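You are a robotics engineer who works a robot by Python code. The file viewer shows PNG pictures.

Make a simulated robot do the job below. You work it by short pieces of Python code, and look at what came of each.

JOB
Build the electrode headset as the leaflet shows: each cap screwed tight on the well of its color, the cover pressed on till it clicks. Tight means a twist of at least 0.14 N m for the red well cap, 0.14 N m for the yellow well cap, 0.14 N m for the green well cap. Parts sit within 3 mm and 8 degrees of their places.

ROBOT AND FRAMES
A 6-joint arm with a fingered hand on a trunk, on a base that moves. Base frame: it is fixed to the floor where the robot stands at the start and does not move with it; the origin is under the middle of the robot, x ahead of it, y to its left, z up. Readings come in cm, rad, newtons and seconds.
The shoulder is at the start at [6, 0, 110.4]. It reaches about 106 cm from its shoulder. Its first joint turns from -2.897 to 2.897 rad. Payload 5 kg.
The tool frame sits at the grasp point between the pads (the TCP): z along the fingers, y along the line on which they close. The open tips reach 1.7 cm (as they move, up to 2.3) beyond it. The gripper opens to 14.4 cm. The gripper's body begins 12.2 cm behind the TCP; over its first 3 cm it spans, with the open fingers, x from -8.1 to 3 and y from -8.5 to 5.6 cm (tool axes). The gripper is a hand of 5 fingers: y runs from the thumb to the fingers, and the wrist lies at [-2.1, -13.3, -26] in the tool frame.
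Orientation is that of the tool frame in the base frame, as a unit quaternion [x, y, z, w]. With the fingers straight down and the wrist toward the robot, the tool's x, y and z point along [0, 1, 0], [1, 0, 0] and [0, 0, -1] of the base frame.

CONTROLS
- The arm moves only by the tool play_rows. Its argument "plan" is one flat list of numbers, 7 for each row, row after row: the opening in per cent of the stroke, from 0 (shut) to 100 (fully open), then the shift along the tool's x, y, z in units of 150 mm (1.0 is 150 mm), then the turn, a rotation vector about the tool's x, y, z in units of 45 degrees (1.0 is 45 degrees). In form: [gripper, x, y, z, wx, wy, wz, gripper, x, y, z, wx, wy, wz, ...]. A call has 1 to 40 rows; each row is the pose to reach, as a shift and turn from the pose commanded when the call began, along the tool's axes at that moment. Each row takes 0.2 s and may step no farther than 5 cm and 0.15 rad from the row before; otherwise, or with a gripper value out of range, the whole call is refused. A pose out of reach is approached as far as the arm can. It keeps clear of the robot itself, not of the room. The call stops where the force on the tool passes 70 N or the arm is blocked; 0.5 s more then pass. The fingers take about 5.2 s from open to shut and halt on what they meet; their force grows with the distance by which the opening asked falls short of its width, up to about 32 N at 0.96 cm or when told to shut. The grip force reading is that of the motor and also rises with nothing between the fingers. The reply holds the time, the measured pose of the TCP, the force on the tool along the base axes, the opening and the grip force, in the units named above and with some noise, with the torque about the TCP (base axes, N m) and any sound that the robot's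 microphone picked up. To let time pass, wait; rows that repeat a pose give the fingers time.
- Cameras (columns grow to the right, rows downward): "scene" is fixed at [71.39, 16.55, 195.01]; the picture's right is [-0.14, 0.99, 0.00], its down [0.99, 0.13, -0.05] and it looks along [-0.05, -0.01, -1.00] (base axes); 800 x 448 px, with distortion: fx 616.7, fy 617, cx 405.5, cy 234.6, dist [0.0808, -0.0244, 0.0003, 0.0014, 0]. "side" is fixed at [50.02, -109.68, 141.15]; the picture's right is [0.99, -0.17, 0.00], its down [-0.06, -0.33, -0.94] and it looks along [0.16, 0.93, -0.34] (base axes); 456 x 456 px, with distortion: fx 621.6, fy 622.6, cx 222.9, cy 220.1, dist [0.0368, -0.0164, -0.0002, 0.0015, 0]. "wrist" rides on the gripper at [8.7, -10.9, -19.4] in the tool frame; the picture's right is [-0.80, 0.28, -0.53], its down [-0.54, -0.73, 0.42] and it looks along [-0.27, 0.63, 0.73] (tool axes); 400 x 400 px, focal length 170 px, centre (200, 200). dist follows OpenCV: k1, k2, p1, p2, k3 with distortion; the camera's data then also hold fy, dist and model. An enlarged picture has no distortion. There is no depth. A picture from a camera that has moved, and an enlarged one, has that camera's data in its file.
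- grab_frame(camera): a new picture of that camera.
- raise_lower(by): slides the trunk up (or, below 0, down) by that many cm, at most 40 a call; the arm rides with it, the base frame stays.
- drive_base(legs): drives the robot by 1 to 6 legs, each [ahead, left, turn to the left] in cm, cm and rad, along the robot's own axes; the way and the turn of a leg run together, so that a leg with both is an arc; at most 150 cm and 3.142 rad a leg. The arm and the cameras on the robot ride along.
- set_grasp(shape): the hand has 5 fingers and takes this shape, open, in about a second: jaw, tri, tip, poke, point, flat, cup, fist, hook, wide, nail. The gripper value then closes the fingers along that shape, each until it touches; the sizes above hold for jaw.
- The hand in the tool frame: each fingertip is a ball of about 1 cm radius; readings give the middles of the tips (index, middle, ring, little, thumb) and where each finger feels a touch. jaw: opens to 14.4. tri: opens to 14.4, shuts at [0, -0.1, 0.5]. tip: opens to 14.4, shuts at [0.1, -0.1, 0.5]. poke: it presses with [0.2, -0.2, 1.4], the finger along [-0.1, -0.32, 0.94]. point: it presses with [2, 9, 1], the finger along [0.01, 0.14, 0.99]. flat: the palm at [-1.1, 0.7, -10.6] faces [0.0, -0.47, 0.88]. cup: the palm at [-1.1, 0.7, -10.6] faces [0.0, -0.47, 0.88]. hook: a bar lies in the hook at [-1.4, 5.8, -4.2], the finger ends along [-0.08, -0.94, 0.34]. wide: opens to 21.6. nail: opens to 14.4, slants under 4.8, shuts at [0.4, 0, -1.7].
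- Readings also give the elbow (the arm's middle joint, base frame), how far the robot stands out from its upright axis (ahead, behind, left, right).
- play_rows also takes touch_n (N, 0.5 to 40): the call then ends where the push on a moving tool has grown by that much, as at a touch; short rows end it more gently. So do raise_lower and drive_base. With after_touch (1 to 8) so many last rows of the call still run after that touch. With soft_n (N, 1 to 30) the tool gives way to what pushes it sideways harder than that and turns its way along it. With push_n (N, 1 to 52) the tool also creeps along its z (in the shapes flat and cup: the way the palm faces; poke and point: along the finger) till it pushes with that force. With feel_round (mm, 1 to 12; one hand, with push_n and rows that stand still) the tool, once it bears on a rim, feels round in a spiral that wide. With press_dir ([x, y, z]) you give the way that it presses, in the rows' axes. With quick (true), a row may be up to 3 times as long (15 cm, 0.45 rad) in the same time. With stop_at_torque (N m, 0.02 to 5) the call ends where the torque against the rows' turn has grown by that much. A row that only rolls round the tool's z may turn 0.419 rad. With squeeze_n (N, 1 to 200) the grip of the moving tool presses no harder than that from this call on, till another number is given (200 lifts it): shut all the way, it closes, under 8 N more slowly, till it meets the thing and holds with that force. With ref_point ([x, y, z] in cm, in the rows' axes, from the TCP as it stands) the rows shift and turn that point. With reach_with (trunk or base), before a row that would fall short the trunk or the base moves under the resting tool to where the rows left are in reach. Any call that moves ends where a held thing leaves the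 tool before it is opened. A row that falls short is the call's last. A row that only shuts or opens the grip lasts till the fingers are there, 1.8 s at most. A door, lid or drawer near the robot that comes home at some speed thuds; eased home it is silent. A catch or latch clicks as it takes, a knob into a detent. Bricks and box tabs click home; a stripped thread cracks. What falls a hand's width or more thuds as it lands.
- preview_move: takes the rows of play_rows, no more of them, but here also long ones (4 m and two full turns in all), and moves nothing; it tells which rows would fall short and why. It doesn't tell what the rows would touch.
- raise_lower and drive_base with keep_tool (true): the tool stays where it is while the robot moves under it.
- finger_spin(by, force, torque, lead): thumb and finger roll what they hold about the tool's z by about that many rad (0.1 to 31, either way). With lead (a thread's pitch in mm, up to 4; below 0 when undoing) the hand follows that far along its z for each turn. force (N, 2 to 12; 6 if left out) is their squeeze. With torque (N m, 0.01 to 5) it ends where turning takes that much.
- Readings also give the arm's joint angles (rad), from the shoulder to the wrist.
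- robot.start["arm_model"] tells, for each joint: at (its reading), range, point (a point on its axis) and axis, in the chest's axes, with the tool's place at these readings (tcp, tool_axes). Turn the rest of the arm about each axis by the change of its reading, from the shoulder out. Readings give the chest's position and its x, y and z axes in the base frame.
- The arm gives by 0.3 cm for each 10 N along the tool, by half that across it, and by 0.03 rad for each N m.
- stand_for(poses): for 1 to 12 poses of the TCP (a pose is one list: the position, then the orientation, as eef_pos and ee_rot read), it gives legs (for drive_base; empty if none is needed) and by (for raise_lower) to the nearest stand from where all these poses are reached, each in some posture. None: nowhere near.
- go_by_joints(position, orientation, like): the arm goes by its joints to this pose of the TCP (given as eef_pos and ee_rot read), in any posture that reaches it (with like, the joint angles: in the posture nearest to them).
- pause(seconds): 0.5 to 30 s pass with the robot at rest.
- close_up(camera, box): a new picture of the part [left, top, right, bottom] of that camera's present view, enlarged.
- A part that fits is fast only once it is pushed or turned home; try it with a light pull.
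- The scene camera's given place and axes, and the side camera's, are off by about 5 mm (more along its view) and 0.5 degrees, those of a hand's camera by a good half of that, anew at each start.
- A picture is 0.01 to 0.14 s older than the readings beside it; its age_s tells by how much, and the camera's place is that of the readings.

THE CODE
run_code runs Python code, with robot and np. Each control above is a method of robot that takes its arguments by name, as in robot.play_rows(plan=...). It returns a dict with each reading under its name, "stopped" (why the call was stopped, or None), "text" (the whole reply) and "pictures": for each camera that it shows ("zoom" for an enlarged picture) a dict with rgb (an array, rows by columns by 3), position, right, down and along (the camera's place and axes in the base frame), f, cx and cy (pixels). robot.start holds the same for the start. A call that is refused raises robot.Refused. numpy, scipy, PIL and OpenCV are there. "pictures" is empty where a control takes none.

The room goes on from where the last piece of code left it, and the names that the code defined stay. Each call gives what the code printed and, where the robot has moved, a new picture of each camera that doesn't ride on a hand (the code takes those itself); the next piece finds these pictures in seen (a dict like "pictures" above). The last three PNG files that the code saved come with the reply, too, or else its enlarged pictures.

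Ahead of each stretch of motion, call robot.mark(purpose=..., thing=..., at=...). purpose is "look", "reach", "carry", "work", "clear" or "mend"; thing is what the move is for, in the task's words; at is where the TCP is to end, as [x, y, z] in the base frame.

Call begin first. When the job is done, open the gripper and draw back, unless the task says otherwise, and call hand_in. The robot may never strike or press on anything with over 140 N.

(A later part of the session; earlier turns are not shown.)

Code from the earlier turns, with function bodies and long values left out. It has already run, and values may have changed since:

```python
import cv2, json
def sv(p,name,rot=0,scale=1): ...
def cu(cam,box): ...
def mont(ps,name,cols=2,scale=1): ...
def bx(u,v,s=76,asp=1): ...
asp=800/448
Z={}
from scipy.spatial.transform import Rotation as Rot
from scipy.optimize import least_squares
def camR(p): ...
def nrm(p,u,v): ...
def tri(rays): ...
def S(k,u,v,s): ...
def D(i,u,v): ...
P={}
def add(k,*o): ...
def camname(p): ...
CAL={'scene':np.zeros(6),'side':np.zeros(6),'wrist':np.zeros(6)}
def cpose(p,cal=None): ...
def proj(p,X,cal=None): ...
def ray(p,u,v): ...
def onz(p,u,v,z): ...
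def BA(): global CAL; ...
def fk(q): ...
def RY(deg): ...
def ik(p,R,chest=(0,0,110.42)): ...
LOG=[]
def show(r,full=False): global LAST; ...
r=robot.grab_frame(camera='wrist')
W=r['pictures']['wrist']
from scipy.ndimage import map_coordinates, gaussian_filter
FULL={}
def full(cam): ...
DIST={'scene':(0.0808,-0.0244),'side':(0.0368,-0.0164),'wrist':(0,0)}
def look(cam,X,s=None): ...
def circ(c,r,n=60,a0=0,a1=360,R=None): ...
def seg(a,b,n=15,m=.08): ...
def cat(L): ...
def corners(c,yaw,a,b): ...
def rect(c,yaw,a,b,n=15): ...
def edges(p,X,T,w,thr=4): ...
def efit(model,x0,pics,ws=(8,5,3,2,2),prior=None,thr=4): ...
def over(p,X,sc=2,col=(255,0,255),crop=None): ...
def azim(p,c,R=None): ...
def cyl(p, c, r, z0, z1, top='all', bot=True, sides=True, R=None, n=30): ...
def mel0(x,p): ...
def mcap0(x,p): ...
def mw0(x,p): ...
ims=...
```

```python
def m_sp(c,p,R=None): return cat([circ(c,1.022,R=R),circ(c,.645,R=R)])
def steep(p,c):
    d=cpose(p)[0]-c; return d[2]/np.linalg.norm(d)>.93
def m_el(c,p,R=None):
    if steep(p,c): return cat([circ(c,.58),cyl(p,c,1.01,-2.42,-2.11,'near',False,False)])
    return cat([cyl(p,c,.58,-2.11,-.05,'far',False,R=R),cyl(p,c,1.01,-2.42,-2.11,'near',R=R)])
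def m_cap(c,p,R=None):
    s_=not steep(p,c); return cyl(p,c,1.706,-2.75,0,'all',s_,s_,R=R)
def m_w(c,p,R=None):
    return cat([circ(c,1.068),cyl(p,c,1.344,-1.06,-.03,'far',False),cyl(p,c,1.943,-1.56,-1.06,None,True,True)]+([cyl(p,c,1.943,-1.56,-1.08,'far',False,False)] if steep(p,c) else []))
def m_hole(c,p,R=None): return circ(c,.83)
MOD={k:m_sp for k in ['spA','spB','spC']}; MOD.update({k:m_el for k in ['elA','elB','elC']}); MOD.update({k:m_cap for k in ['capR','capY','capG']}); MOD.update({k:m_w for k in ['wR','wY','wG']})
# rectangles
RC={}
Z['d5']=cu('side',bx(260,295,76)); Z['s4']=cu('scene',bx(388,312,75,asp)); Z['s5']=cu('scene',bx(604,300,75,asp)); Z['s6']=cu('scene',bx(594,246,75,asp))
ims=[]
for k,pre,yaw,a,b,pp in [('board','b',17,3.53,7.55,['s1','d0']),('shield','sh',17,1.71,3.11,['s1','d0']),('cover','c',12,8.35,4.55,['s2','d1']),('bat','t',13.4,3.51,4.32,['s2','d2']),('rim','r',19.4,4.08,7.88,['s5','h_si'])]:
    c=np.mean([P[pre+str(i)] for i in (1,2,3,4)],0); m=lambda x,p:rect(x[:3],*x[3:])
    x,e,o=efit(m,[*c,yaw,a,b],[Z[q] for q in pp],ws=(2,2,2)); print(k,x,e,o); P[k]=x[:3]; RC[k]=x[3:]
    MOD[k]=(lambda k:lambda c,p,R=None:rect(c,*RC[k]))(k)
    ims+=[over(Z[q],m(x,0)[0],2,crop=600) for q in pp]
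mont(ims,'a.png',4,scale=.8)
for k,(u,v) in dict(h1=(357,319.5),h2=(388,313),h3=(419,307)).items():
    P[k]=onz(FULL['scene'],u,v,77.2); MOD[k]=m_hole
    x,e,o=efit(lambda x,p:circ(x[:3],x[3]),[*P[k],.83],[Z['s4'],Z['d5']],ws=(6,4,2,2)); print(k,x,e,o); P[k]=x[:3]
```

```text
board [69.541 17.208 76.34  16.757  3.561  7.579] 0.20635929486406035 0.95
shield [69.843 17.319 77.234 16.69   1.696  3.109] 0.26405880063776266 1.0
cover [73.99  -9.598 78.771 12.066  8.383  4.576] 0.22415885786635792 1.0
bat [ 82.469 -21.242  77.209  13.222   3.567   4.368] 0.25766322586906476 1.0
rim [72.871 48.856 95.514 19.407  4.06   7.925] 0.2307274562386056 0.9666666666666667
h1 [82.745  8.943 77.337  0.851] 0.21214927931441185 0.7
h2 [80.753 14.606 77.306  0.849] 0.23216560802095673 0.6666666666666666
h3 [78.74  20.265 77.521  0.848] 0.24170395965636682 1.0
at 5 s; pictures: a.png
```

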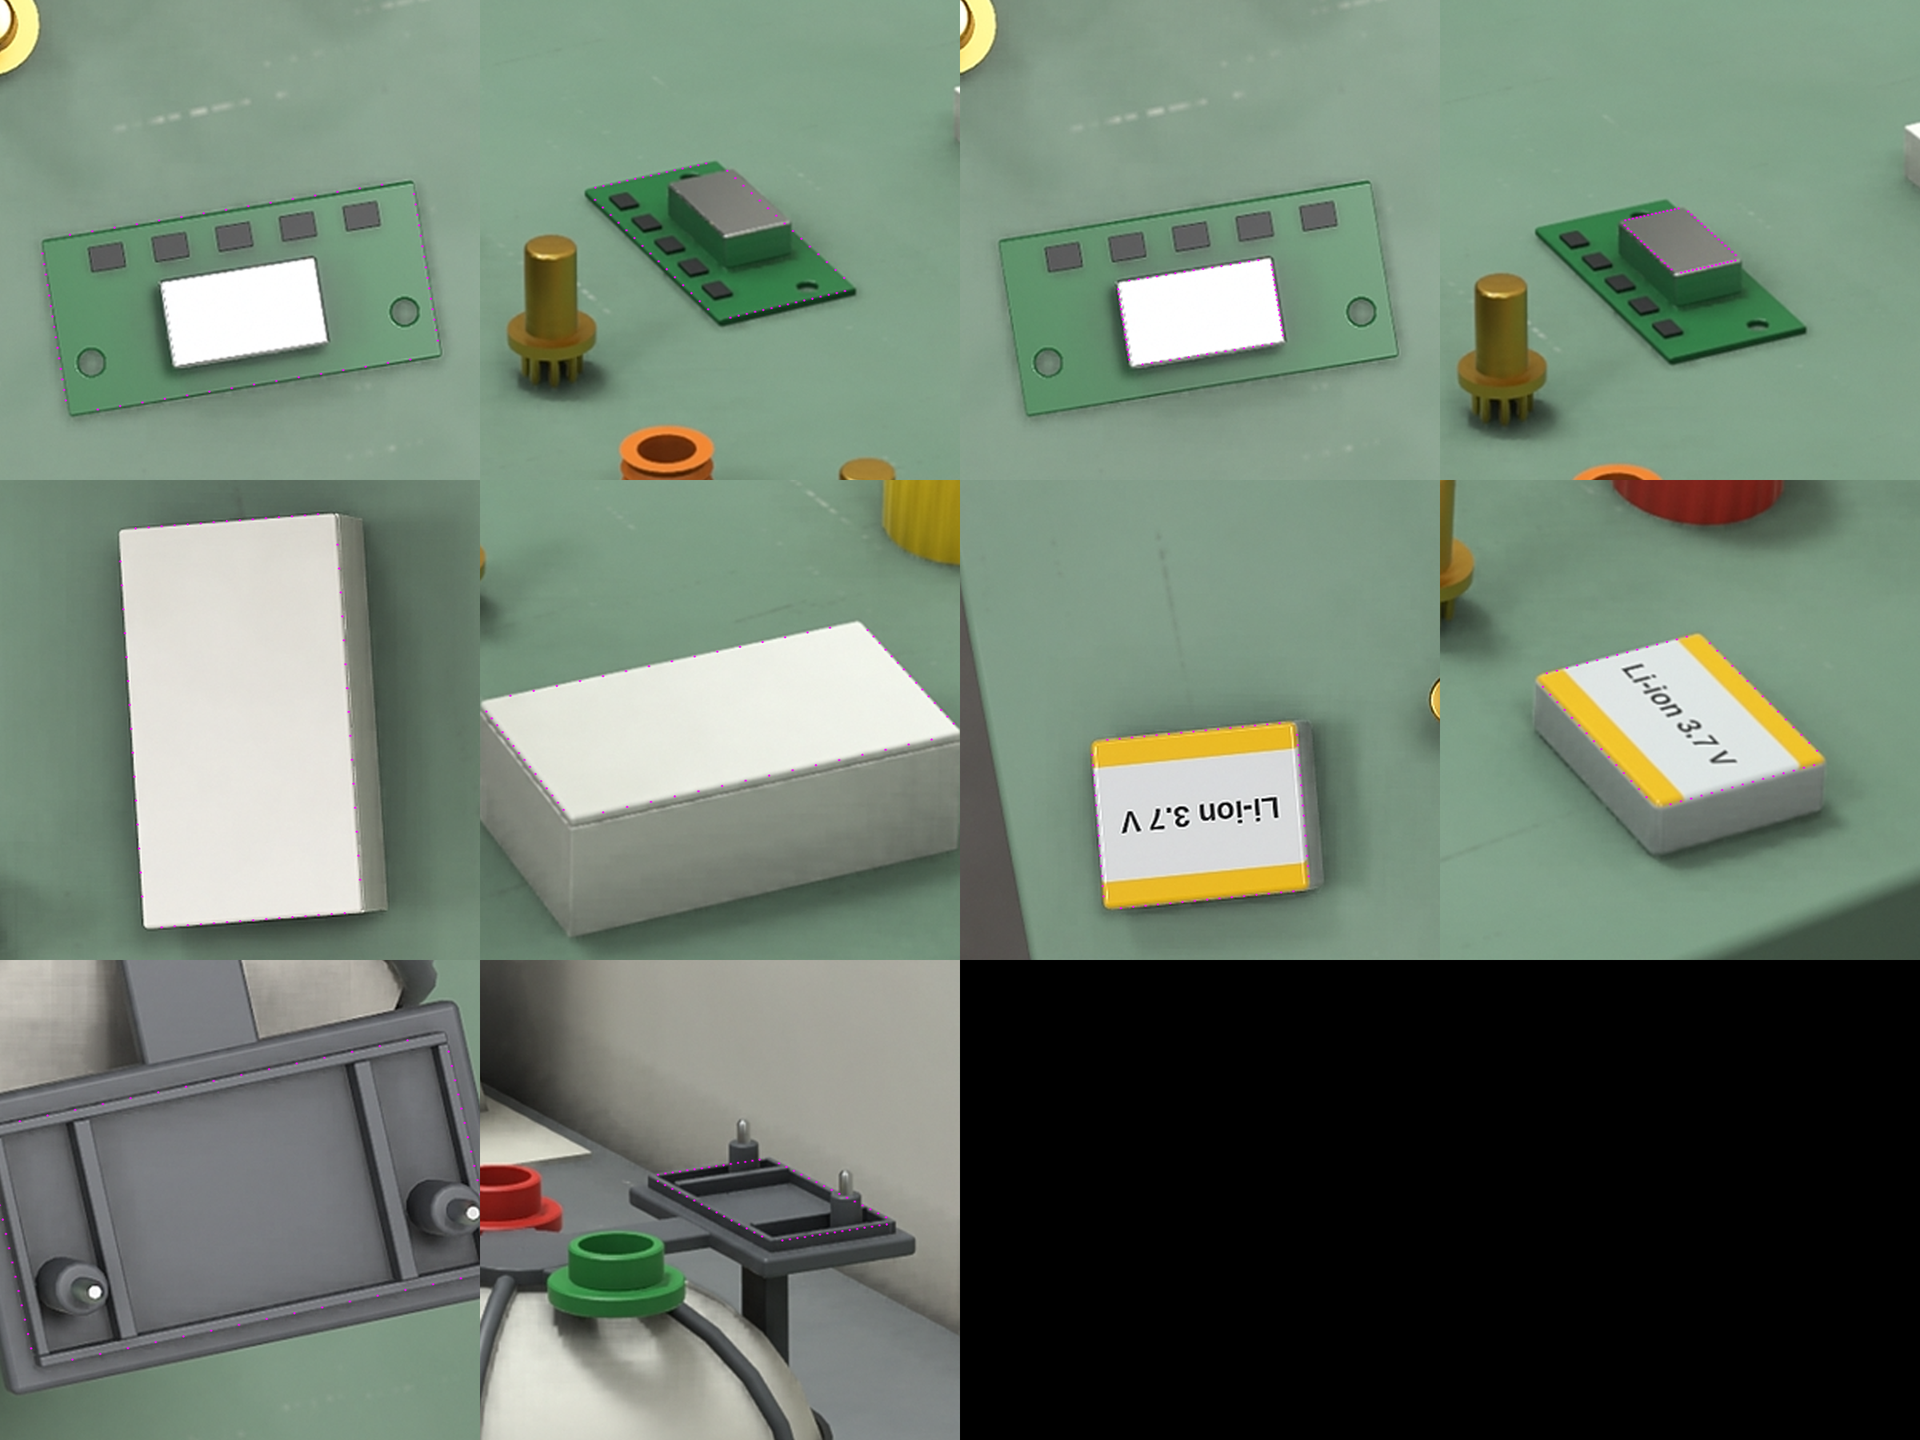

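```python
def m_hole(c,p,R=None): return circ(c,.85)
for k in ['h1','h2','h3']:
    MOD[k]=m_hole
    P[k]=onz(Z['s4'],*proj(Z['s4'],P[k]),77.52)
OBS=[]
def obs(k,p,ws=(6,4,3,2,2),minok=.6,addit=True):
    if np.any(proj(p,P[k])<5) or np.any(proj(p,P[k])>np.array(p['rgb'].shape[1::-1])-5): return None
    o,R=cpose(p); d=P[k]-o; d/=np.linalg.norm(d); e1=np.cross(d,R[:,1]); e1/=np.linalg.norm(e1); e2=np.cross(d,e1)
    x,e,ok=efit(lambda x,p:MOD[k](P[k]+x[0]*e1+x[1]*e2,p),[0,0],[p],ws=ws)
    c=P[k]+x[0]*e1+x[1]*e2; good=ok>minok and e<.6
    if good and addit: OBS.append(dict(k=k,p=p,uv=proj(p,c)))
    return k,camname(p),x.round(2).tolist(),round(e,2),round(ok,2),good
def shot(p): return tuple(np.round(p['position'],2))
for q,ks in dict(s1=['spA','spB','elA','elB','board','shield'],s2=['cover','bat','elC'],s3=['capR','capG','capY','spC'],s4=['h1','h2','h3'],s5=['rim'],s6=['wY','wR','wG'],
   d0=['spA','spB','elA','elB','board','shield'],d1=['cover'],d2=['elC','capR','bat'],d3=['capY','spC'],d4=['capG'],d5=['h1','h2','h3'],h_si=['wY','wR','wG','rim'],
   w0a=['spA','spB','elA','elB','board','shield','h1','h2'],w0b=['spC','capY','capR','capG','cover'],w0c=['wY','wR','wG','rim']).items():
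    for k in ks:
        o=obs(k,Z[q],ws=(4,3,2,2))
        if not o or not o[-1] or max(np.abs(o[2]))>.08: print(q,o)
def wobs(ks,ws=(8,5,3,2,2)):
    out=[]
    for k in ks:
        o=obs(k,look('wrist',P[k]),ws=ws); out.append(o and (o[0],*o[2:]))
    print(out)
wobs(['spA','spB','spC','elA','elB','board','shield','h1','h2','h3','capY'])
LEV=[['spA','spB','spC'],['elA','elB','elC'],['capR','capY','capG'],['wY','wR','wG'],['h1','h2','h3']]
TIES=[]   # (picture, uv, world point, sd px)
SH={}
def BA2(verb=True):
    global CAL
    ks=sorted({o['k'] for o in OBS}); cs=['scene','side','wrist']; sh=sorted({shot(o['p']) for o in OBS if camname(o['p'])=='wrist'})
    x0=np.r_[np.concatenate([CAL[c] for c in cs]),np.concatenate([P[k] for k in ks]),np.concatenate([SH.get(s_,np.zeros(6)) for s_ in sh])]; n=18+3*len(ks)
    O=np.array([o['p']['position'] for o in OBS]); RR=np.array([camR(o['p']) for o in OBS]); ci=np.array([cs.index(camname(o['p'])) for o in OBS]); ki=np.array([ks.index(o['k']) for o in OBS])
    si=np.array([sh.index(shot(o['p'])) if c==2 else len(sh) for o,c in zip(OBS,ci)]); N=np.array([nrm(o['p'],*o['uv']) for o in OBS]); ff=np.array([o['p']['f'] for o in OBS])
    def res(x):
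        c=x[:18].reshape(3,6); X=x[18:n].reshape(-1,3); s_=x[n:].reshape(-1,6); d=c[ci]+np.vstack([s_,np.zeros(6)])[si]
        q=np.einsum('ni,nij->nj',X[ki]-O,RR)-d[:,:3]; q=Rot.from_rotvec(d[:,3:]).inv().apply(q)
        r=[((q[:,:2]/q[:,2:]-N)*ff[:,None]/.35).ravel(),(c/np.outer([1,1,.55],[.4,.4,.7,.006,.006,.006])).ravel(),(s_/SHN).ravel()]
        for g in LEV:
            z=np.array([X[ks.index(k)][2] for k in g]); r.append((z-z.mean())/.006)
        cal=dict(zip(cs,c))
        for p,uv,Xw,sd in TIES: r.append((proj(p,Xw,cal)-uv)/sd)
        for k,dv,val,sd in LIN: r.append([(X[ks.index(k)]@dv-val)/sd])
        return np.concatenate(r)
    s=least_squares(res,x0,loss='soft_l1',f_scale=2,x_scale='jac')
    CAL=dict(zip(cs,s.x[:18].reshape(3,6))); mv=(s.x-x0)[18:n].reshape(-1,3)
    for k,x in zip(ks,s.x[18:n].reshape(-1,3)): P[k]=x
    for k,x in zip(sh,s.x[n:].reshape(-1,6)): SH[k]=x
    sd=np.sqrt(np.diag(np.linalg.inv(s.jac.T@s.jac)))
    if verb: print('rms',np.sqrt(np.mean(s.fun**2)).round(2),'sd',sd[18:21],'moved',mv[0],mv[-1],'wrist',CAL['wrist']*[1,1,1,1e3,1e3,1e3])
    return s
LIN=[]; SHN=np.array([.03,.03,.03,.001,.001,.001])
s=BA2(); print(SH); print({k:P[k] for k in MOD})
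def pose(r=None):
    r=r or LAST; return np.array(r['eef_pos']),Rot.from_quat(r['ee_rot']).as_matrix()
def tips(r=None):
    r=r or LAST; p,R=pose(r); return p+np.array(r['fingertips'])[[0,4]]@R.T
def ball(p,c,r=1):
    d=c-cpose(p)[0]; d/=np.linalg.norm(d); a=np.cross(d,[0.3,0.1,1]);a/=np.linalg.norm(a); return circ(c,r,40,R=np.c_[a,np.cross(d,a),d])[0]
ims=[]
for cam in ['side','wrist','scene']:
    for t in tips():
        p=look(cam,t); ims.append(over(p,np.vstack([ball(p,t),t]),3,crop=500))
mont(ims,'a.png',3)
```

```text
s1 ('elB', 'scene', [-0.01, -0.03], 0.7, 0.96, False)
d0 ('board', 'side', [0.13, -0.03], 0.01, 0.78, True)
d0 ('shield', 'side', [-0.02, -0.05], 0.64, 0.98, False)
[('spA', [0.0, -0.1], 0.25, 1.0, True), ('spB', [-0.01, -0.15], 0.25, 1.0, True), ('spC', [-0.11, -0.17], 0.25, 0.96, True), ('elA', [-0.01, -0.11], 0.25, 1.0, True), ('elB', [-0.02, -0.14], 0.25, 0.9, True), ('board', [0.03, -0.14], 0.33, 0.92, True), ('shield', [-0.01, -0.05], 0.3, 1.0, True), ('h1', [-0.08, -0.15], 0.25, 1.0, True), ('h2', [-0.07, -0.13], 0.25, 1.0, True), ('h3', [-0.07, -0.11], 0.24, 1.0, True), ('capY', [-0.09, -0.17], 0.28, 0.99, True)]
rms 0.83 sd [0.227 0.238 0.285] moved [-0.226  0.069  0.165] [-0.11  -0.122 -0.004] wrist [ 0.124  0.039  0.483 -0.146 -0.295 -2.42 ]
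{(np.float64(41.95), np.float64(18.39), np.float64(139.36)): array([ 0.003,  0.003, -0.006, -0.001,  0.001,  0.001]), (np.float64(50.71), np.float64(18.4), np.float64(119.51)): array([-0.001, -0.002,  0.008,  0.001, -0.001, -0.001])}
{'spA': array([61.468, 17.194, 77.979]), 'spB': array([66.287,  4.477, 77.98 ]), 'spC': array([88.169,  3.265, 77.98 ]), 'elA': array([64.651, 11.413, 79.572]), 'elB': array([69.903,  0.015, 79.57 ]), 'elC': array([ 78.971, -15.535,  79.571]), 'capR': array([ 85.642, -11.949,  79.042]), 'capY': array([81.754,  1.414, 79.044]), 'capG': array([ 92.901, -12.417,  79.042]), 'wR': array([64.811, 50.166, 96.182]), 'wY': array([60.973, 44.599, 96.182]), 'wG': array([67.456, 42.661, 96.182]), 'board': array([69.314, 17.137, 76.448]), 'shield': array([69.658, 17.239, 77.393]), 'cover': array([73.799, -9.584, 78.937]), 'bat': array([ 82.243, -21.173,  77.374]), 'rim': array([72.708, 48.697, 95.556]), 'h1': array([82.496,  8.898, 77.661]), 'h2': array([80.512, 14.53 , 77.66 ]), 'h3': array([78.529, 20.162, 77.659])}
at 5 s; pictures: a.png
```

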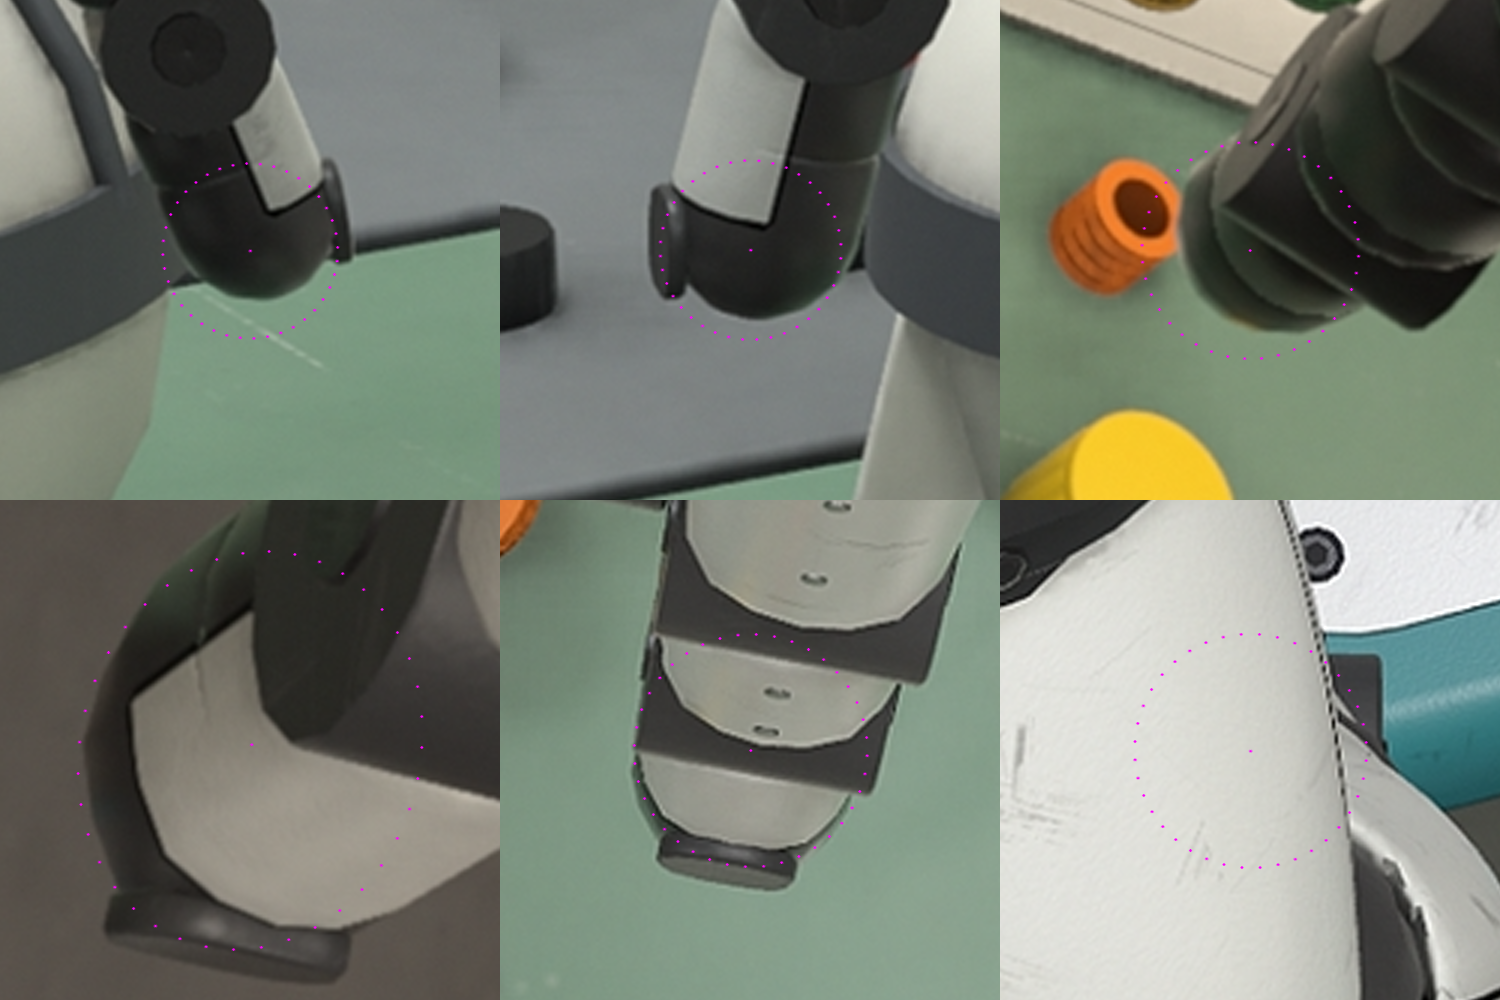

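```python
def G(w): return float(np.clip(w/14.4*100,0,100))
def mkpath(pts,blend=6):
    pts=[np.asarray(p,float) for p in pts]; out=[pts[0]]
    for i in range(1,len(pts)-1):
        a,b,c=pts[i-1:i+2]; la=np.linalg.norm(b-a); lc=np.linalg.norm(c-b)
        ra=min(blend,la*(.7 if i==1 else .5)); rc=min(blend,lc*(.7 if i==len(pts)-2 else .5))
        A=b+(a-b)*ra/la; C=b+(c-b)*rc/lc
        out+=[(1-t)**2*A+2*t*(1-t)*b+t*t*C for t in np.linspace(0,1,20)]
    out.append(pts[-1]); out=np.array(out); s=np.r_[0,np.cumsum(np.linalg.norm(np.diff(out,axis=0),axis=1))]
    return out,s
def mkrows(wps,R1=None,g=None,v=20,acc=25,blend=6,T=None,rot=(0,1),g0=None,gs=0):
    p0,Rc=pose(); R1=Rc if R1 is None else R1
    out,s=mkpath([p0]+list(wps),blend); L=max(s[-1],1e-6); rv=Rot.from_matrix(Rc.T@R1).as_rotvec()
    ta=min(v/acc,np.sqrt(L/acc)); Tt=L/(acc*ta)+ta; fa=ta/Tt; n=max(2,int(np.ceil(max(Tt,T or 0)/.2)))
    while True:
        t=np.arange(1,n+1)/n; vm=1/(1-fa)
        u=np.where(t<fa,.5*vm*t*t/fa,np.where(t>1-fa,1-.5*vm*(1-t)**2/fa,vm*(t-fa/2)))
        X=np.c_[[np.interp(u*L,s,out[:,i]) for i in range(3)]].T; w=np.clip((u-rot[0])/(rot[1]-rot[0]),0,1)
        if np.max(np.diff(np.r_[0,w]))*np.linalg.norm(rv)<.14 and np.max(np.diff(np.r_[0,u]))*L<4.8: break
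        n+=1
    gg=np.full(n,g,float)
    if g0 is not None: gg[u*L<gs]=g0
    return np.c_[gg,(X-p0)@Rc/15,np.outer(w,rv)/(np.pi/4)]
GR=100
def go(wps,R1=None,g=None,kw=None,hold=0,**k):
    global GR
    if g is not None: GR=g
    rows=mkrows(wps,R1,GR,**k)
    if hold: rows=np.vstack([rows]+[rows[-1:]]*hold)
    return show(robot.play_rows(plan=[float(x) for x in rows.ravel()],**(kw or {})))
def rel(ds,g=None,**kw):
    global GR
    if g is not None: GR=g
    Rc=pose()[1]; rows=[[GR,*(np.asarray(d,float)@Rc/15),0,0,0] for d in ds]
    return show(robot.play_rows(plan=[float(x) for r in rows for x in r],**kw))
e=P['elA']; tgt=np.array([e[0],e[1],e[2]+3.0])
rows=mkrows([tgt],RY(5),G(3.2),T=3.2); print(robot.preview_move(plan=[float(x) for x in rows.ravel()])['text'])
robot.mark(purpose='reach',thing='electrode',at=[e[0],e[1],79.2])
go([tgt],RY(5),G(3.2),T=3.2); print(tgt,LAST['fingertips'],LAST['joint angles'])
wobs(['spA','spB','elA','elB','board','shield','h1','h2','h3'])
ims=[]
for cam in ['side','wrist']:
    t=tips(); p=look(cam,t.mean(0)-[0,0,1.5]); ims.append(over(p,np.vstack([ball(p,t[0],.9),ball(p,t[1]),t,m_el(P['elA'],p)[0]]),2))
mont(ims,'a.png',2); sv(FULL['wrist'],'b.png',scale=2)
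```

```text
every row is in reach
fingertips at the last pose, as now bent (base frame): [[72.3, 12.1, 82.2], [64.4, 10.0, 89.5], [64.1, 7.8, 90.5], [64.0, 6.2, 91.4], [56.5, 10.7, 82.5]]
t 9.0 pos [64.83, 11.55, 82.7] rot [0.677, 0.736, 0.0, -0.001] F [0.1, 0.6, -0.5] T [0.01, 0.0, -0.02] w 3.24 gf 0.0 stop None ["joints allow a turn about the tool's z of: [0.0, 0.0]"]
[64.651 11.413 82.572] [[0.15, 2.62, 0.63], [-1.29, -0.58, -6.54], [-3.49, -1.01, -7.86], [-5.12, -1.21, -8.82], [-0.01, -2.81, 0.45]] [-0.216, -0.101, 0.0, 2.197, -0.318, 0.475, 0.168]
[('spA', [-0.04, 0.07], 0.25, 1.0, True), ('spB', [-0.14, -0.11], 0.35, 0.12, False), ('elA', [-0.38, 0.16], 0.58, 0.11, False), ('elB', [0.1, -0.03], 0.03, 0.03, False), ('board', [-0.03, 0.08], 0.26, 0.95, True), ('shield', [-0.01, 0.03], 0.4, 0.97, True), ('h1', [0.11, 0.04], 0.37, 0.3, False), ('h2', [-0.03, 0.06], 0.25, 1.0, True), ('h3', [-0.04, 0.05], 0.25, 1.0, True)]
at 9 s; pictures: scene, side, a.png, b.png
```

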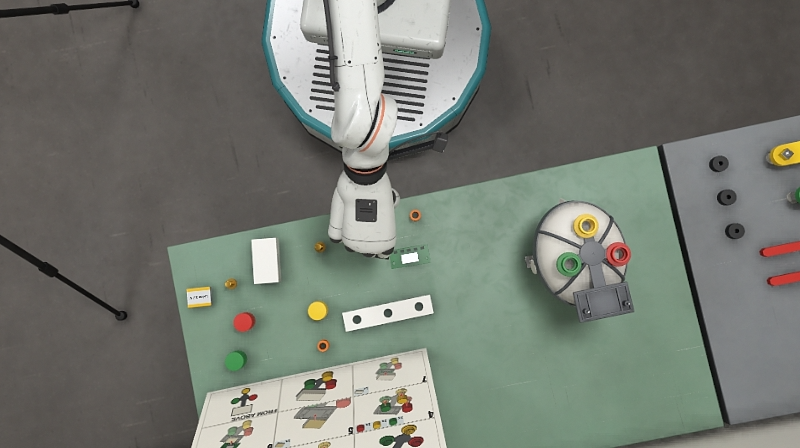

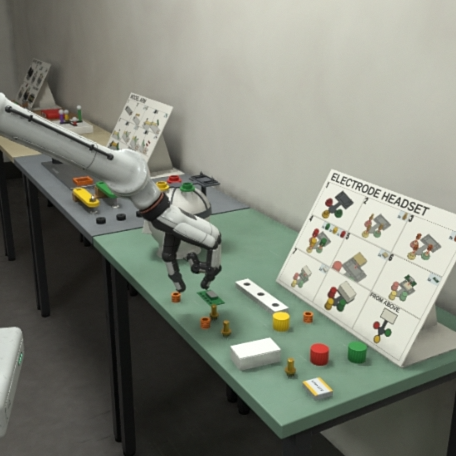

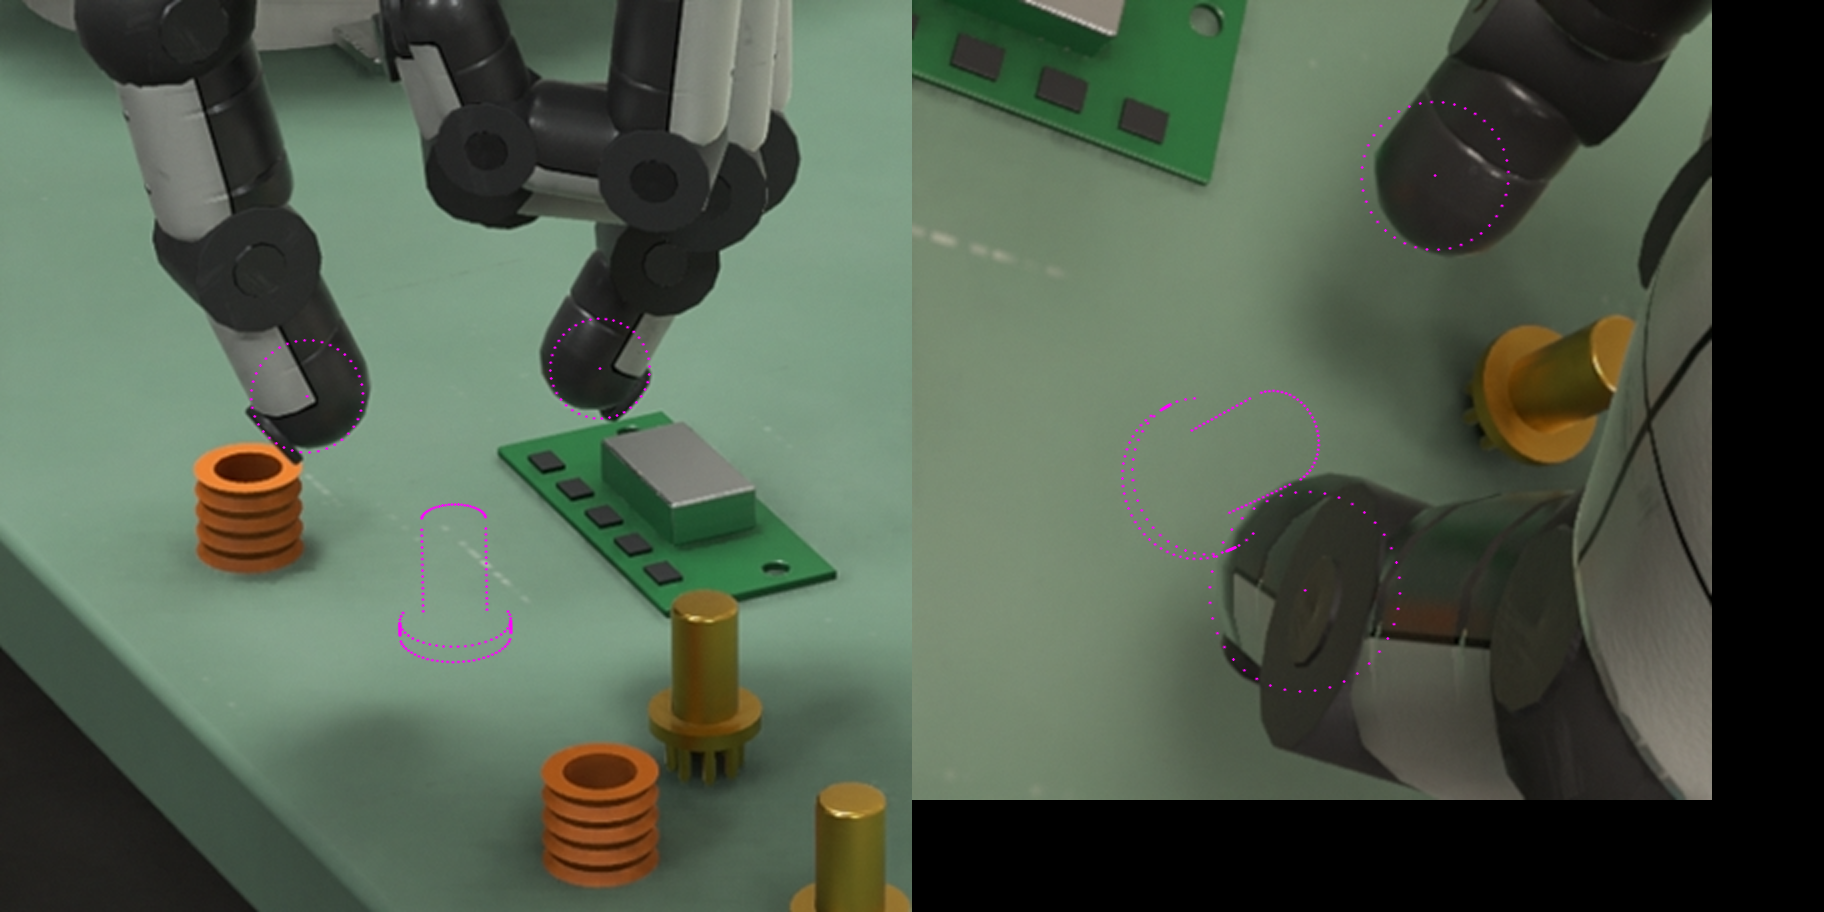

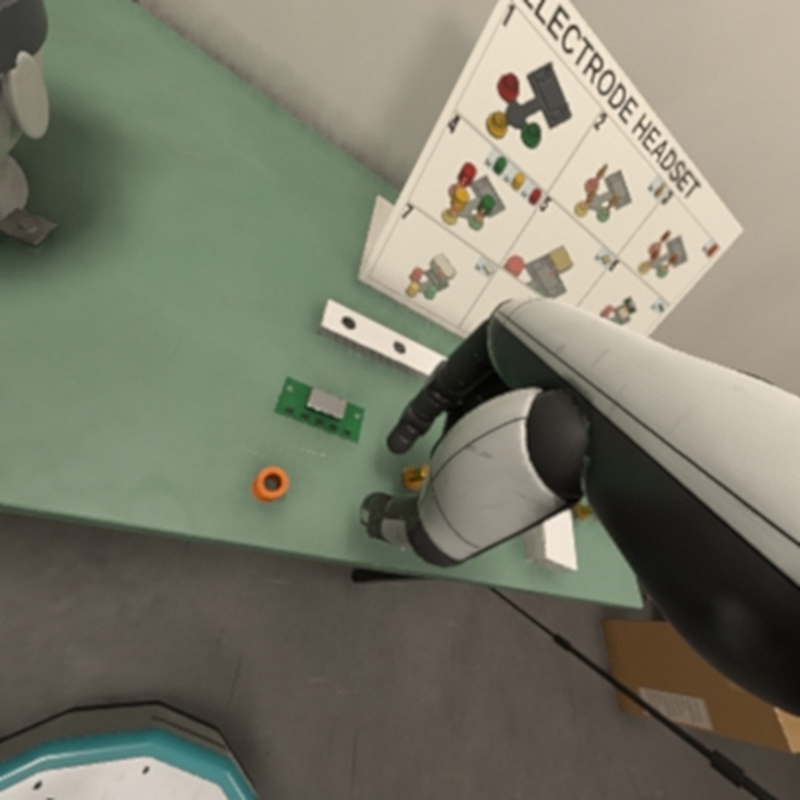

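```python
ps=look('side',t.mean(0)-[0,0,1.5]); c=onz(ps,705/2,603/2,P['elA'][2]); print(c)
ps=look('side',c); pw=look('wrist',c)
x,e,o=efit(lambda x,p:m_el(np.r_[x,P['elA'][2]],p),c[:2],[ps],ws=(6,4,2,2)); print('side',x,e,o)
x,e,o=efit(lambda x,p:m_el(np.r_[x,P['elA'][2]],p),x,[pw],ws=(6,4,2,2)); print('wrist',x,e,o)
P['elD']=np.r_[x,P['elA'][2]]; MOD['elD']=m_el; LEV[1].append('elD')
print(obs('elD',ps),obs('elD',pw))
mont([over(p,m_el(P['elD'],p)[0],2) for p in (ps,pw)],'a.png')
for k in MOD:
    if k not in('elA','elD'): print(obs(k,look('scene',P[k]),addit=False),obs(k,look('side',P[k]),addit=False))
```

```text
[68.606  7.332 79.572]
side [68.598  7.345] 0.23948768887372615 0.9666666666666667
wrist [68.691  7.33 ] 0.25515180979674723 0.8666666666666667
('elD', 'side', [0.09, -0.0], 0.24, 0.97, True) ('elD', 'wrist', [-0.0, 0.0], 0.26, 0.87, True)
('spA', 'scene', [-0.01, 0.01], 0.25, 1.0, True) ('spA', 'side', [-0.01, -0.0], 0.24, 0.97, True)
('spB', 'scene', [0.09, -0.0], 0.73, 0.34, False) ('spB', 'side', [-0.01, -0.01], 0.01, 1.0, True)
('spC', 'scene', [-0.01, 0.0], 0.25, 1.0, True) ('spC', 'side', [-0.01, -0.01], 0.23, 1.0, True)
('elB', 'scene', [-0.02, -0.0], 0.52, 0.99, True) ('elB', 'side', [-0.0, 0.01], 0.25, 0.99, True)
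('elC', 'scene', [0.02, -0.0], 0.26, 0.94, True) ('elC', 'side', [0.0, 0.0], 0.25, 1.0, True)
('capR', 'scene', [-0.01, 0.0], 0.52, 1.0, True) ('capR', 'side', [-0.0, -0.0], 0.28, 0.99, True)
('capY', 'scene', [-0.01, -0.0], 0.49, 1.0, True) ('capY', 'side', [0.01, 0.01], 0.27, 1.0, True)
('capG', 'scene', [-0.0, 0.01], 0.54, 1.0, True) ('capG', 'side', [-0.01, 0.01], 0.26, 1.0, True)
('wR', 'scene', [-0.01, 0.01], 0.24, 0.91, True) ('wR', 'side', [-0.0, 0.01], 0.26, 0.89, True)
('wY', 'scene', [-0.0, 0.0], 0.24, 1.0, True) ('wY', 'side', [-0.0, 0.0], 0.25, 0.92, True)
('wG', 'scene', [-0.0, 0.0], 0.25, 0.92, True) ('wG', 'side', [-0.0, -0.01], 0.25, 1.0, True)
('board', 'scene', [0.02, -0.04], 0.26, 0.92, True) ('board', 'side', [0.04, 0.0], 0.2, 0.7, True)
('shield', 'scene', [0.0, -0.01], 0.26, 1.0, True) ('shield', 'side', [-0.06, -0.06], 0.44, 1.0, True)
('cover', 'scene', [-0.01, -0.01], 0.38, 1.0, True) ('cover', 'side', [0.0, -0.0], 0.37, 1.0, True)
('bat', 'scene', [0.0, 0.01], 0.25, 1.0, True) ('bat', 'side', [-0.01, -0.0], 0.26, 1.0, True)
('rim', 'scene', [0.02, -0.01], 0.25, 1.0, True) ('rim', 'side', [0.01, -0.0], 0.25, 0.95, True)
('h1', 'scene', [0.01, -0.01], 0.25, 1.0, True) ('h1', 'side', [0.0, 0.0], 0.24, 1.0, True)
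('h2', 'scene', [-0.0, 0.0], 0.25, 1.0, True) ('h2', 'side', [-0.01, -0.01], 0.22, 1.0, True)
('h3', 'scene', [-0.0, -0.0], 0.24, 1.0, True) ('h3', 'side', [-0.01, -0.0], 0.24, 1.0, True)
at 9 s; pictures: a.png
```

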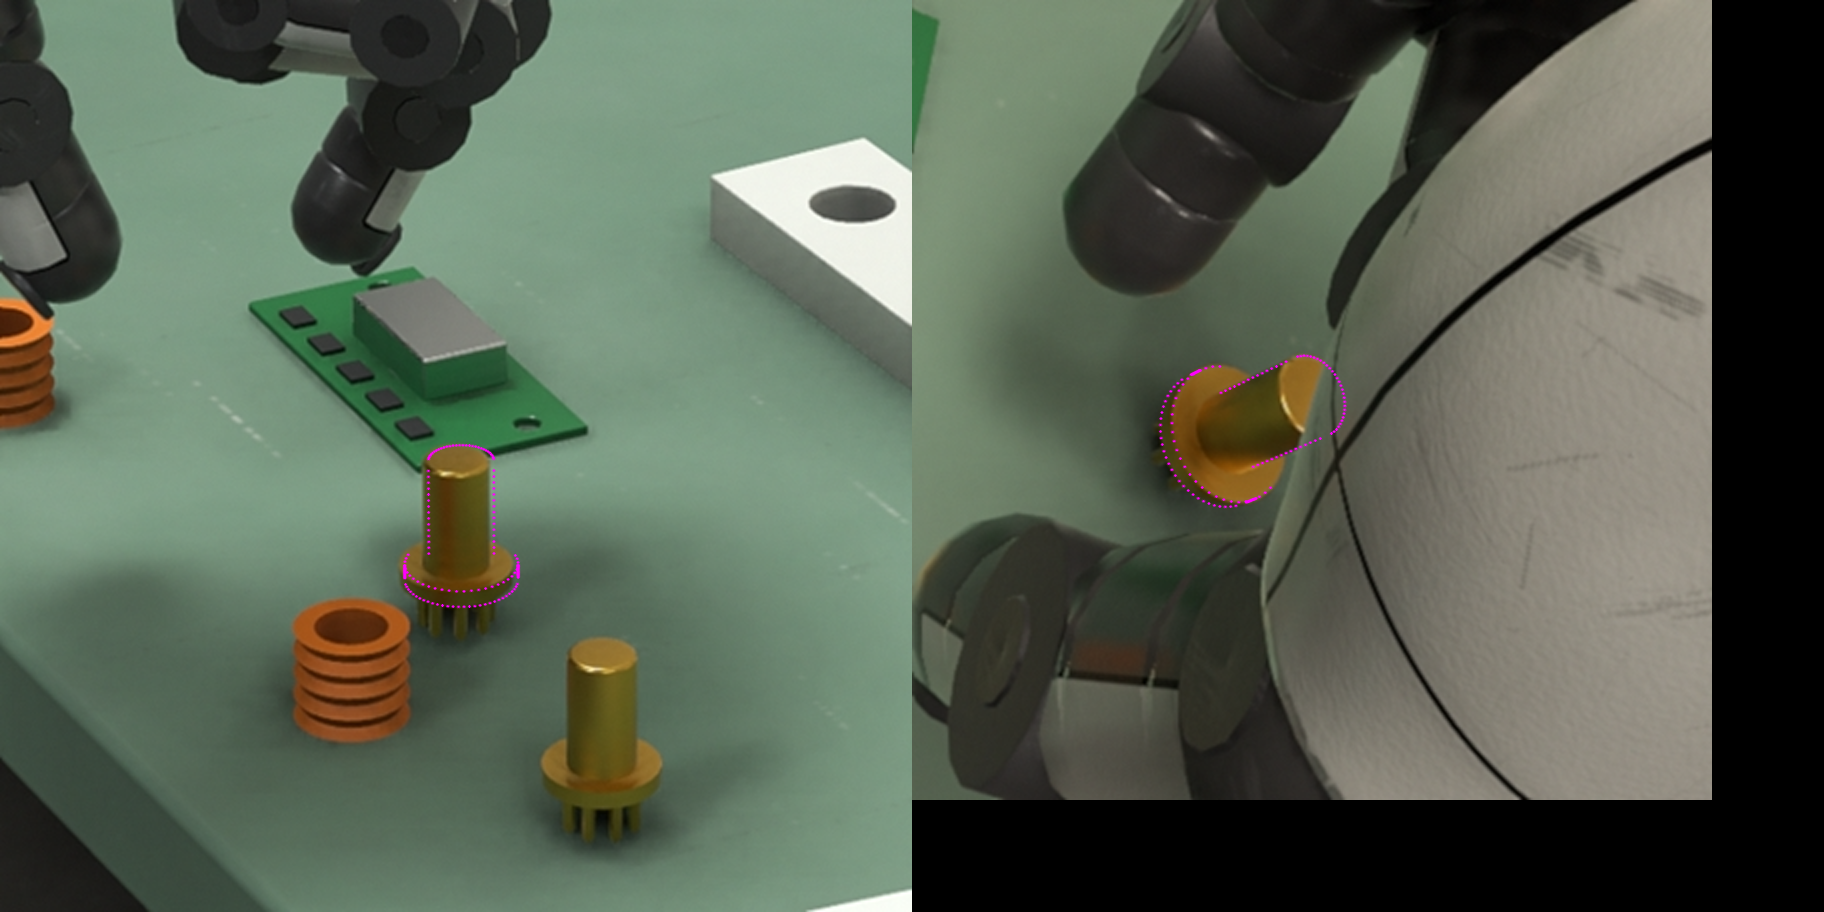

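```python
def arc(p,c,r,a0,a1,n=25):
    o,R=cpose(p); d=c-o; d/=np.linalg.norm(d); a=np.cross(R[:,1],d); a/=np.linalg.norm(a); return circ(c,r,n,a0,a1,R=np.c_[a,np.cross(d,a),d])
s=BA2()
t=tips(); ps=look('side',t.mean(0)-[0,0,1.5]); pw=look('wrist',t.mean(0)-[0,0,1.5]); ims=[]; p0,Rc=pose(); UV={}
for nm,p,i,r_,a0,a1 in [('si',ps,0,.93,90,210),('st',ps,1,1.0,-30,95),('wi',pw,0,.93,35,200),('wt',pw,1,1.0,150,280)]:
    o,R=cpose(p)
    x,e,ok=efit(lambda x,p:arc(p,t[i]+R[:,:2]@x[:2],x[2],a0,a1),np.array([0,0,r_]),[p],ws=(10,6,3,2,2),prior=np.array([3,3,.02])); c=t[i]+R[:,:2]@x[:2]; print(nm,x,e,ok)
    UV[nm]=(p,proj(p,c)); ims.append(over(p,arc(p,c,x[2],a0,a1)[0],3,crop=400))
mont(ims,'a.png',4)
for i,k in enumerate('it'):
    x,e=tri([ray(UV[c+k][0],*UV[c+k][1]) for c in 'sw']); print(k,(x-p0)@Rc,e)
```

```text
rms 0.83 sd [0.215 0.215 0.263] moved [0.038 0.084 0.007] [0.031 0.11  0.017] wrist [ 0.055  0.002  0.439  0.232 -0.3   -1.948]
si [-0.131 -0.251  0.932] 0.11088779660845784 1.0
st [ 0.099 -0.192  1.044] 0.13168514701527767 1.0
wi [ 0.161 -0.045  0.97 ] 0.17925696766196786 1.0
wt [ 0.143 -0.125  1.077] 0.2603135036656657 1.0
i [0.141 2.513 0.313] [np.float64(0.03354214046788282), np.float64(0.03354214046790375)]
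t [-0.023 -2.709  0.244] [np.float64(0.001656099389200573), np.float64(0.0016560993891862263)]
at 9 s; pictures: a.png
```

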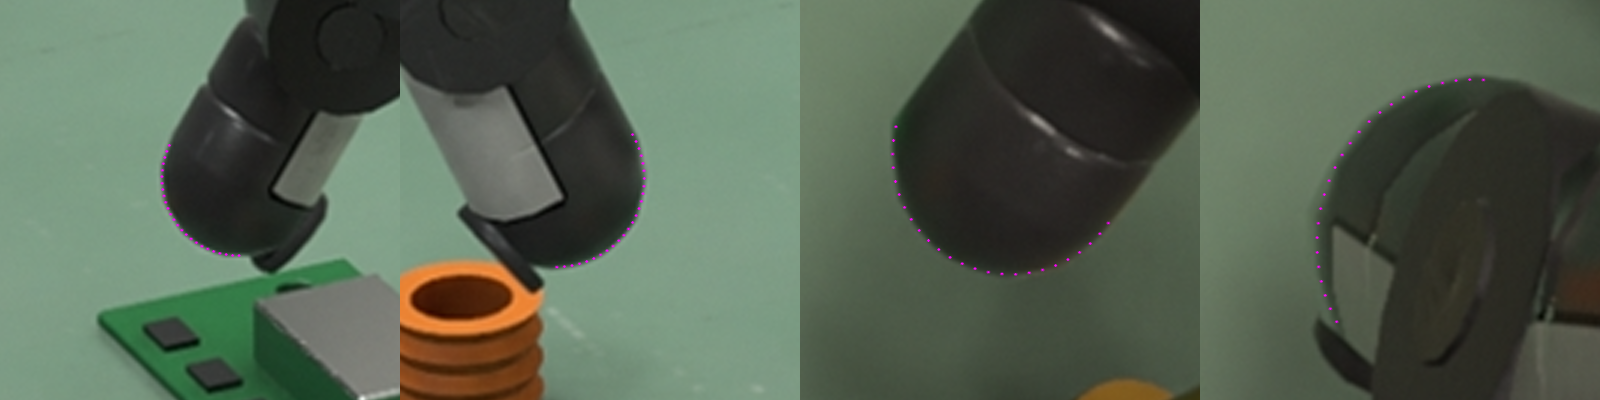

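```python
TIES=[(UV[c+k][0],UV[c+k][1],p0+Rc@np.array(v),4.) for k,v in dict(i=[.14,2.51,.33],t=[-.02,-2.71,.26]).items() for c in 'sw']
PC=np.array([.06,-.05,.29])
def tcp_for(X,R,off=PC): return np.asarray(X,float)-R@off
e=P['elD']; R=RY(0); tgt=tcp_for(e-[0,0,.55],R); print(e,tgt)
robot.mark(purpose='reach',thing='electrode',at=tgt.tolist())
go([tgt+[0,0,3.3],tgt],R,G(2.9),v=8,acc=12,blend=1.5)
def both(X,model=None,name='a.png',sc=2):
    ps=[look(c,X) for c in ('side','wrist')]
    mont([over(p,model(p)[0] if model else np.array([X]),sc) for p in ps],name,2); return ps
ps=both(e-[0,0,1],lambda p:m_el(e,p)); p0,Rc=pose(); print((e-p0)@Rc,LAST['fingertips'])
```

```text
[68.632  7.43  79.582] [68.682  7.37  79.322]
t 11.7 pos [68.49, 7.2, 79.31] rot [0.705, 0.709, 0.001, -0.001] F [0.1, 0.3, -0.5] T [-0.03, 0.0, 0.02] w 3.43 gf 0.1 stop None ["joints allow a turn about the tool's z of: [0.0, 0.0]"]
[ 0.23   0.143 -0.271] [[1.02, 2.42, 0.61], [-2.02, -0.5, -6.66], [-3.45, -1.04, -7.82], [-5.16, -1.06, -8.76], [0.06, -2.53, 0.43]]
at 12 s; pictures: scene, side, a.png
```

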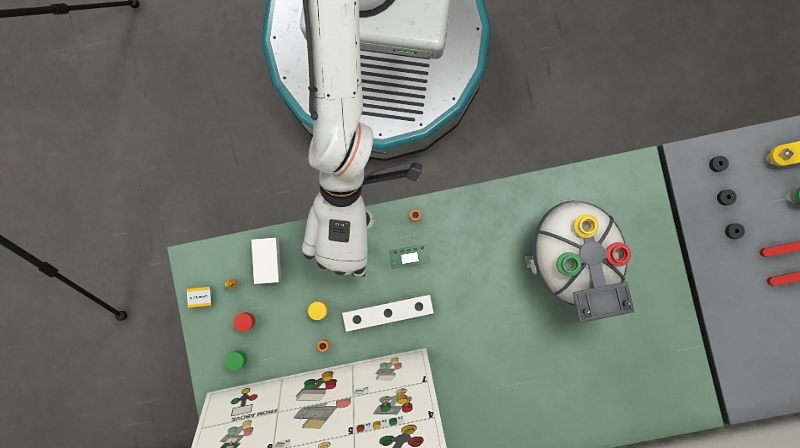

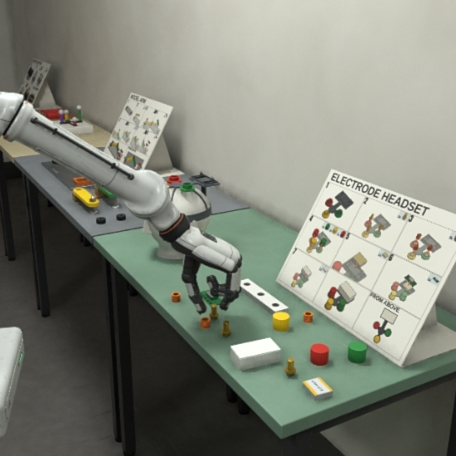

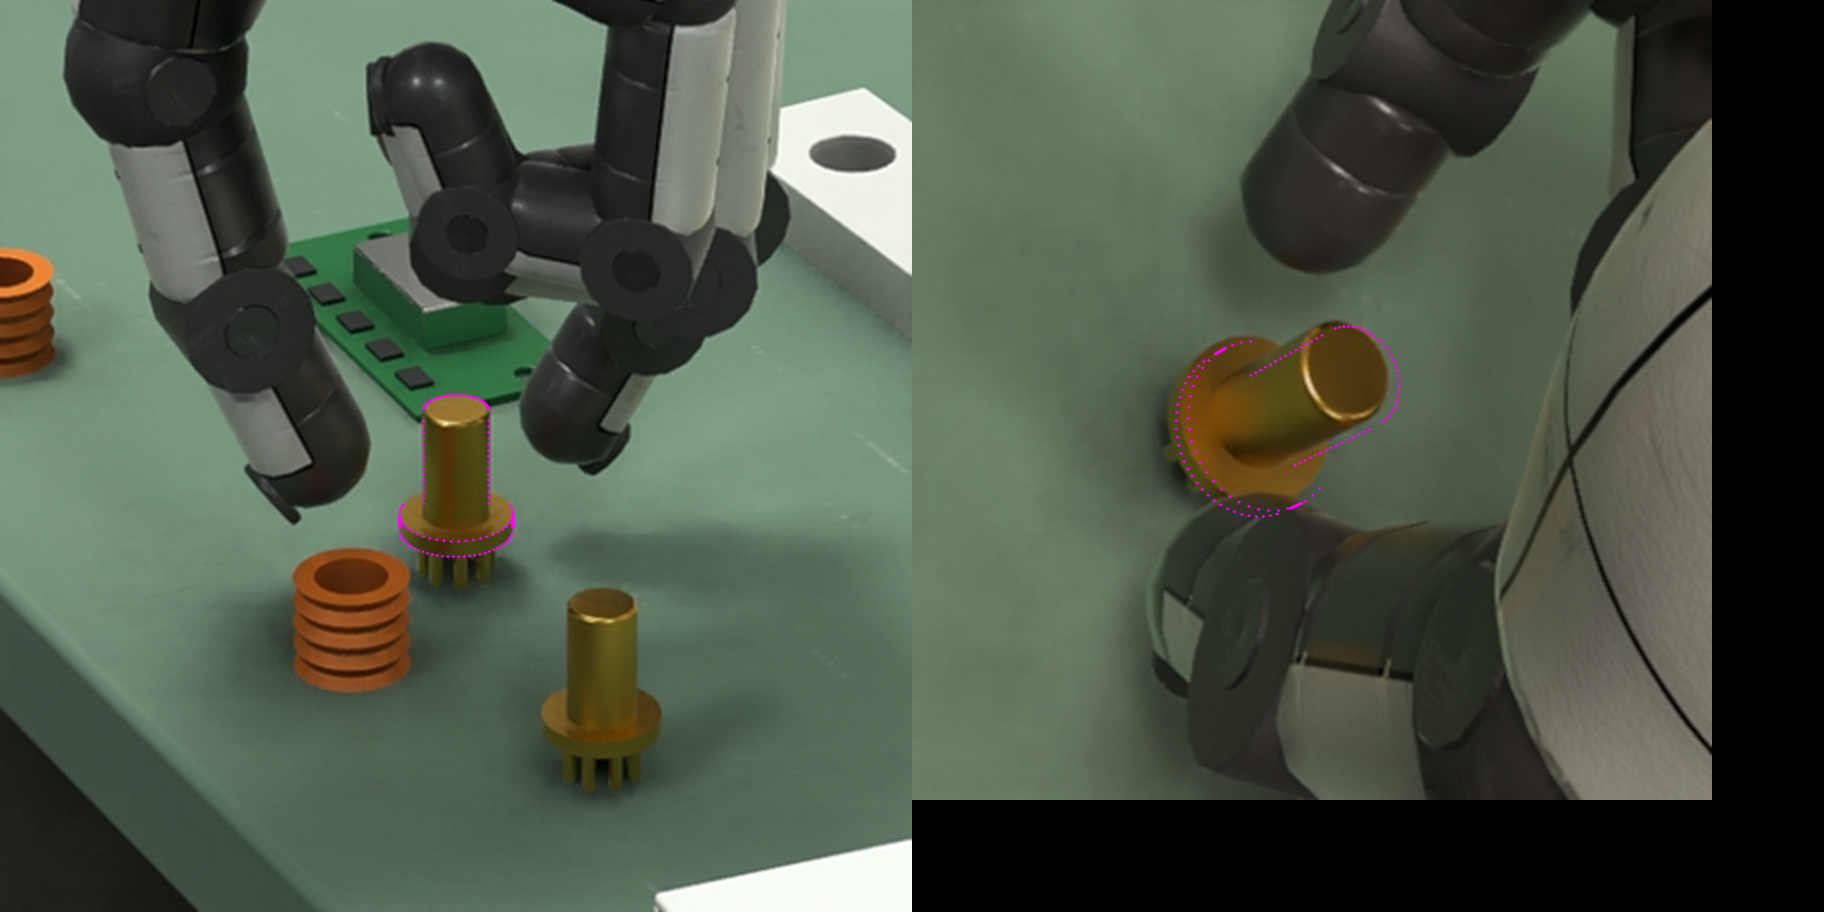

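```python
r=show(robot.pause(seconds=0.5),True)
ps=both(e-[0,0,1],lambda p:m_el(e,p)); sv(FULL['wrist'],'b.png',scale=2)
sv(look('side',e+[0,0,7],110),'c.png',scale=2)
```

```text
clock: 12.2
eef_pos: [68.49, 7.2, 79.32]
ee_rot: [0.705, 0.709, 0.001, -0.001]
ft_force: [-0.1, 0.5, 0.3]
mean force: [-0.15, -0.24, 0.09]
wrist_torque: [0.03, -0.02, -0.03]
grip_width: 3.47
gripper_force: 0.1
shape: tip
fingertips: [[1.02, 2.42, 0.61], [-2.02, -0.5, -6.66], [-3.6, -1.05, -7.83], [-5.16, -1.06, -8.76], [0.06, -2.53, 0.43]]
joint angles: [-0.12, 0.026, 0.0, 2.155, -0.305, 0.375, 0.201]
elbow: [19.48, 0.54, 125.78]
trunk travel left (down, up): [-31.3, 27.7]
robot x, y, heading: [8.74, 0.16, 0.001]
stands out: [66.0, 31.9, 31.9, 31.9]
chest position: [8.88, 0.07, 90.34]
chest axes: [[1.0, 0.0, -0.0007], [0.0, 1.0, -0.0005], [0.0007, 0.0005, 1.0]]
at 12 s; pictures: scene, side, a.png, b.png, c.png
```

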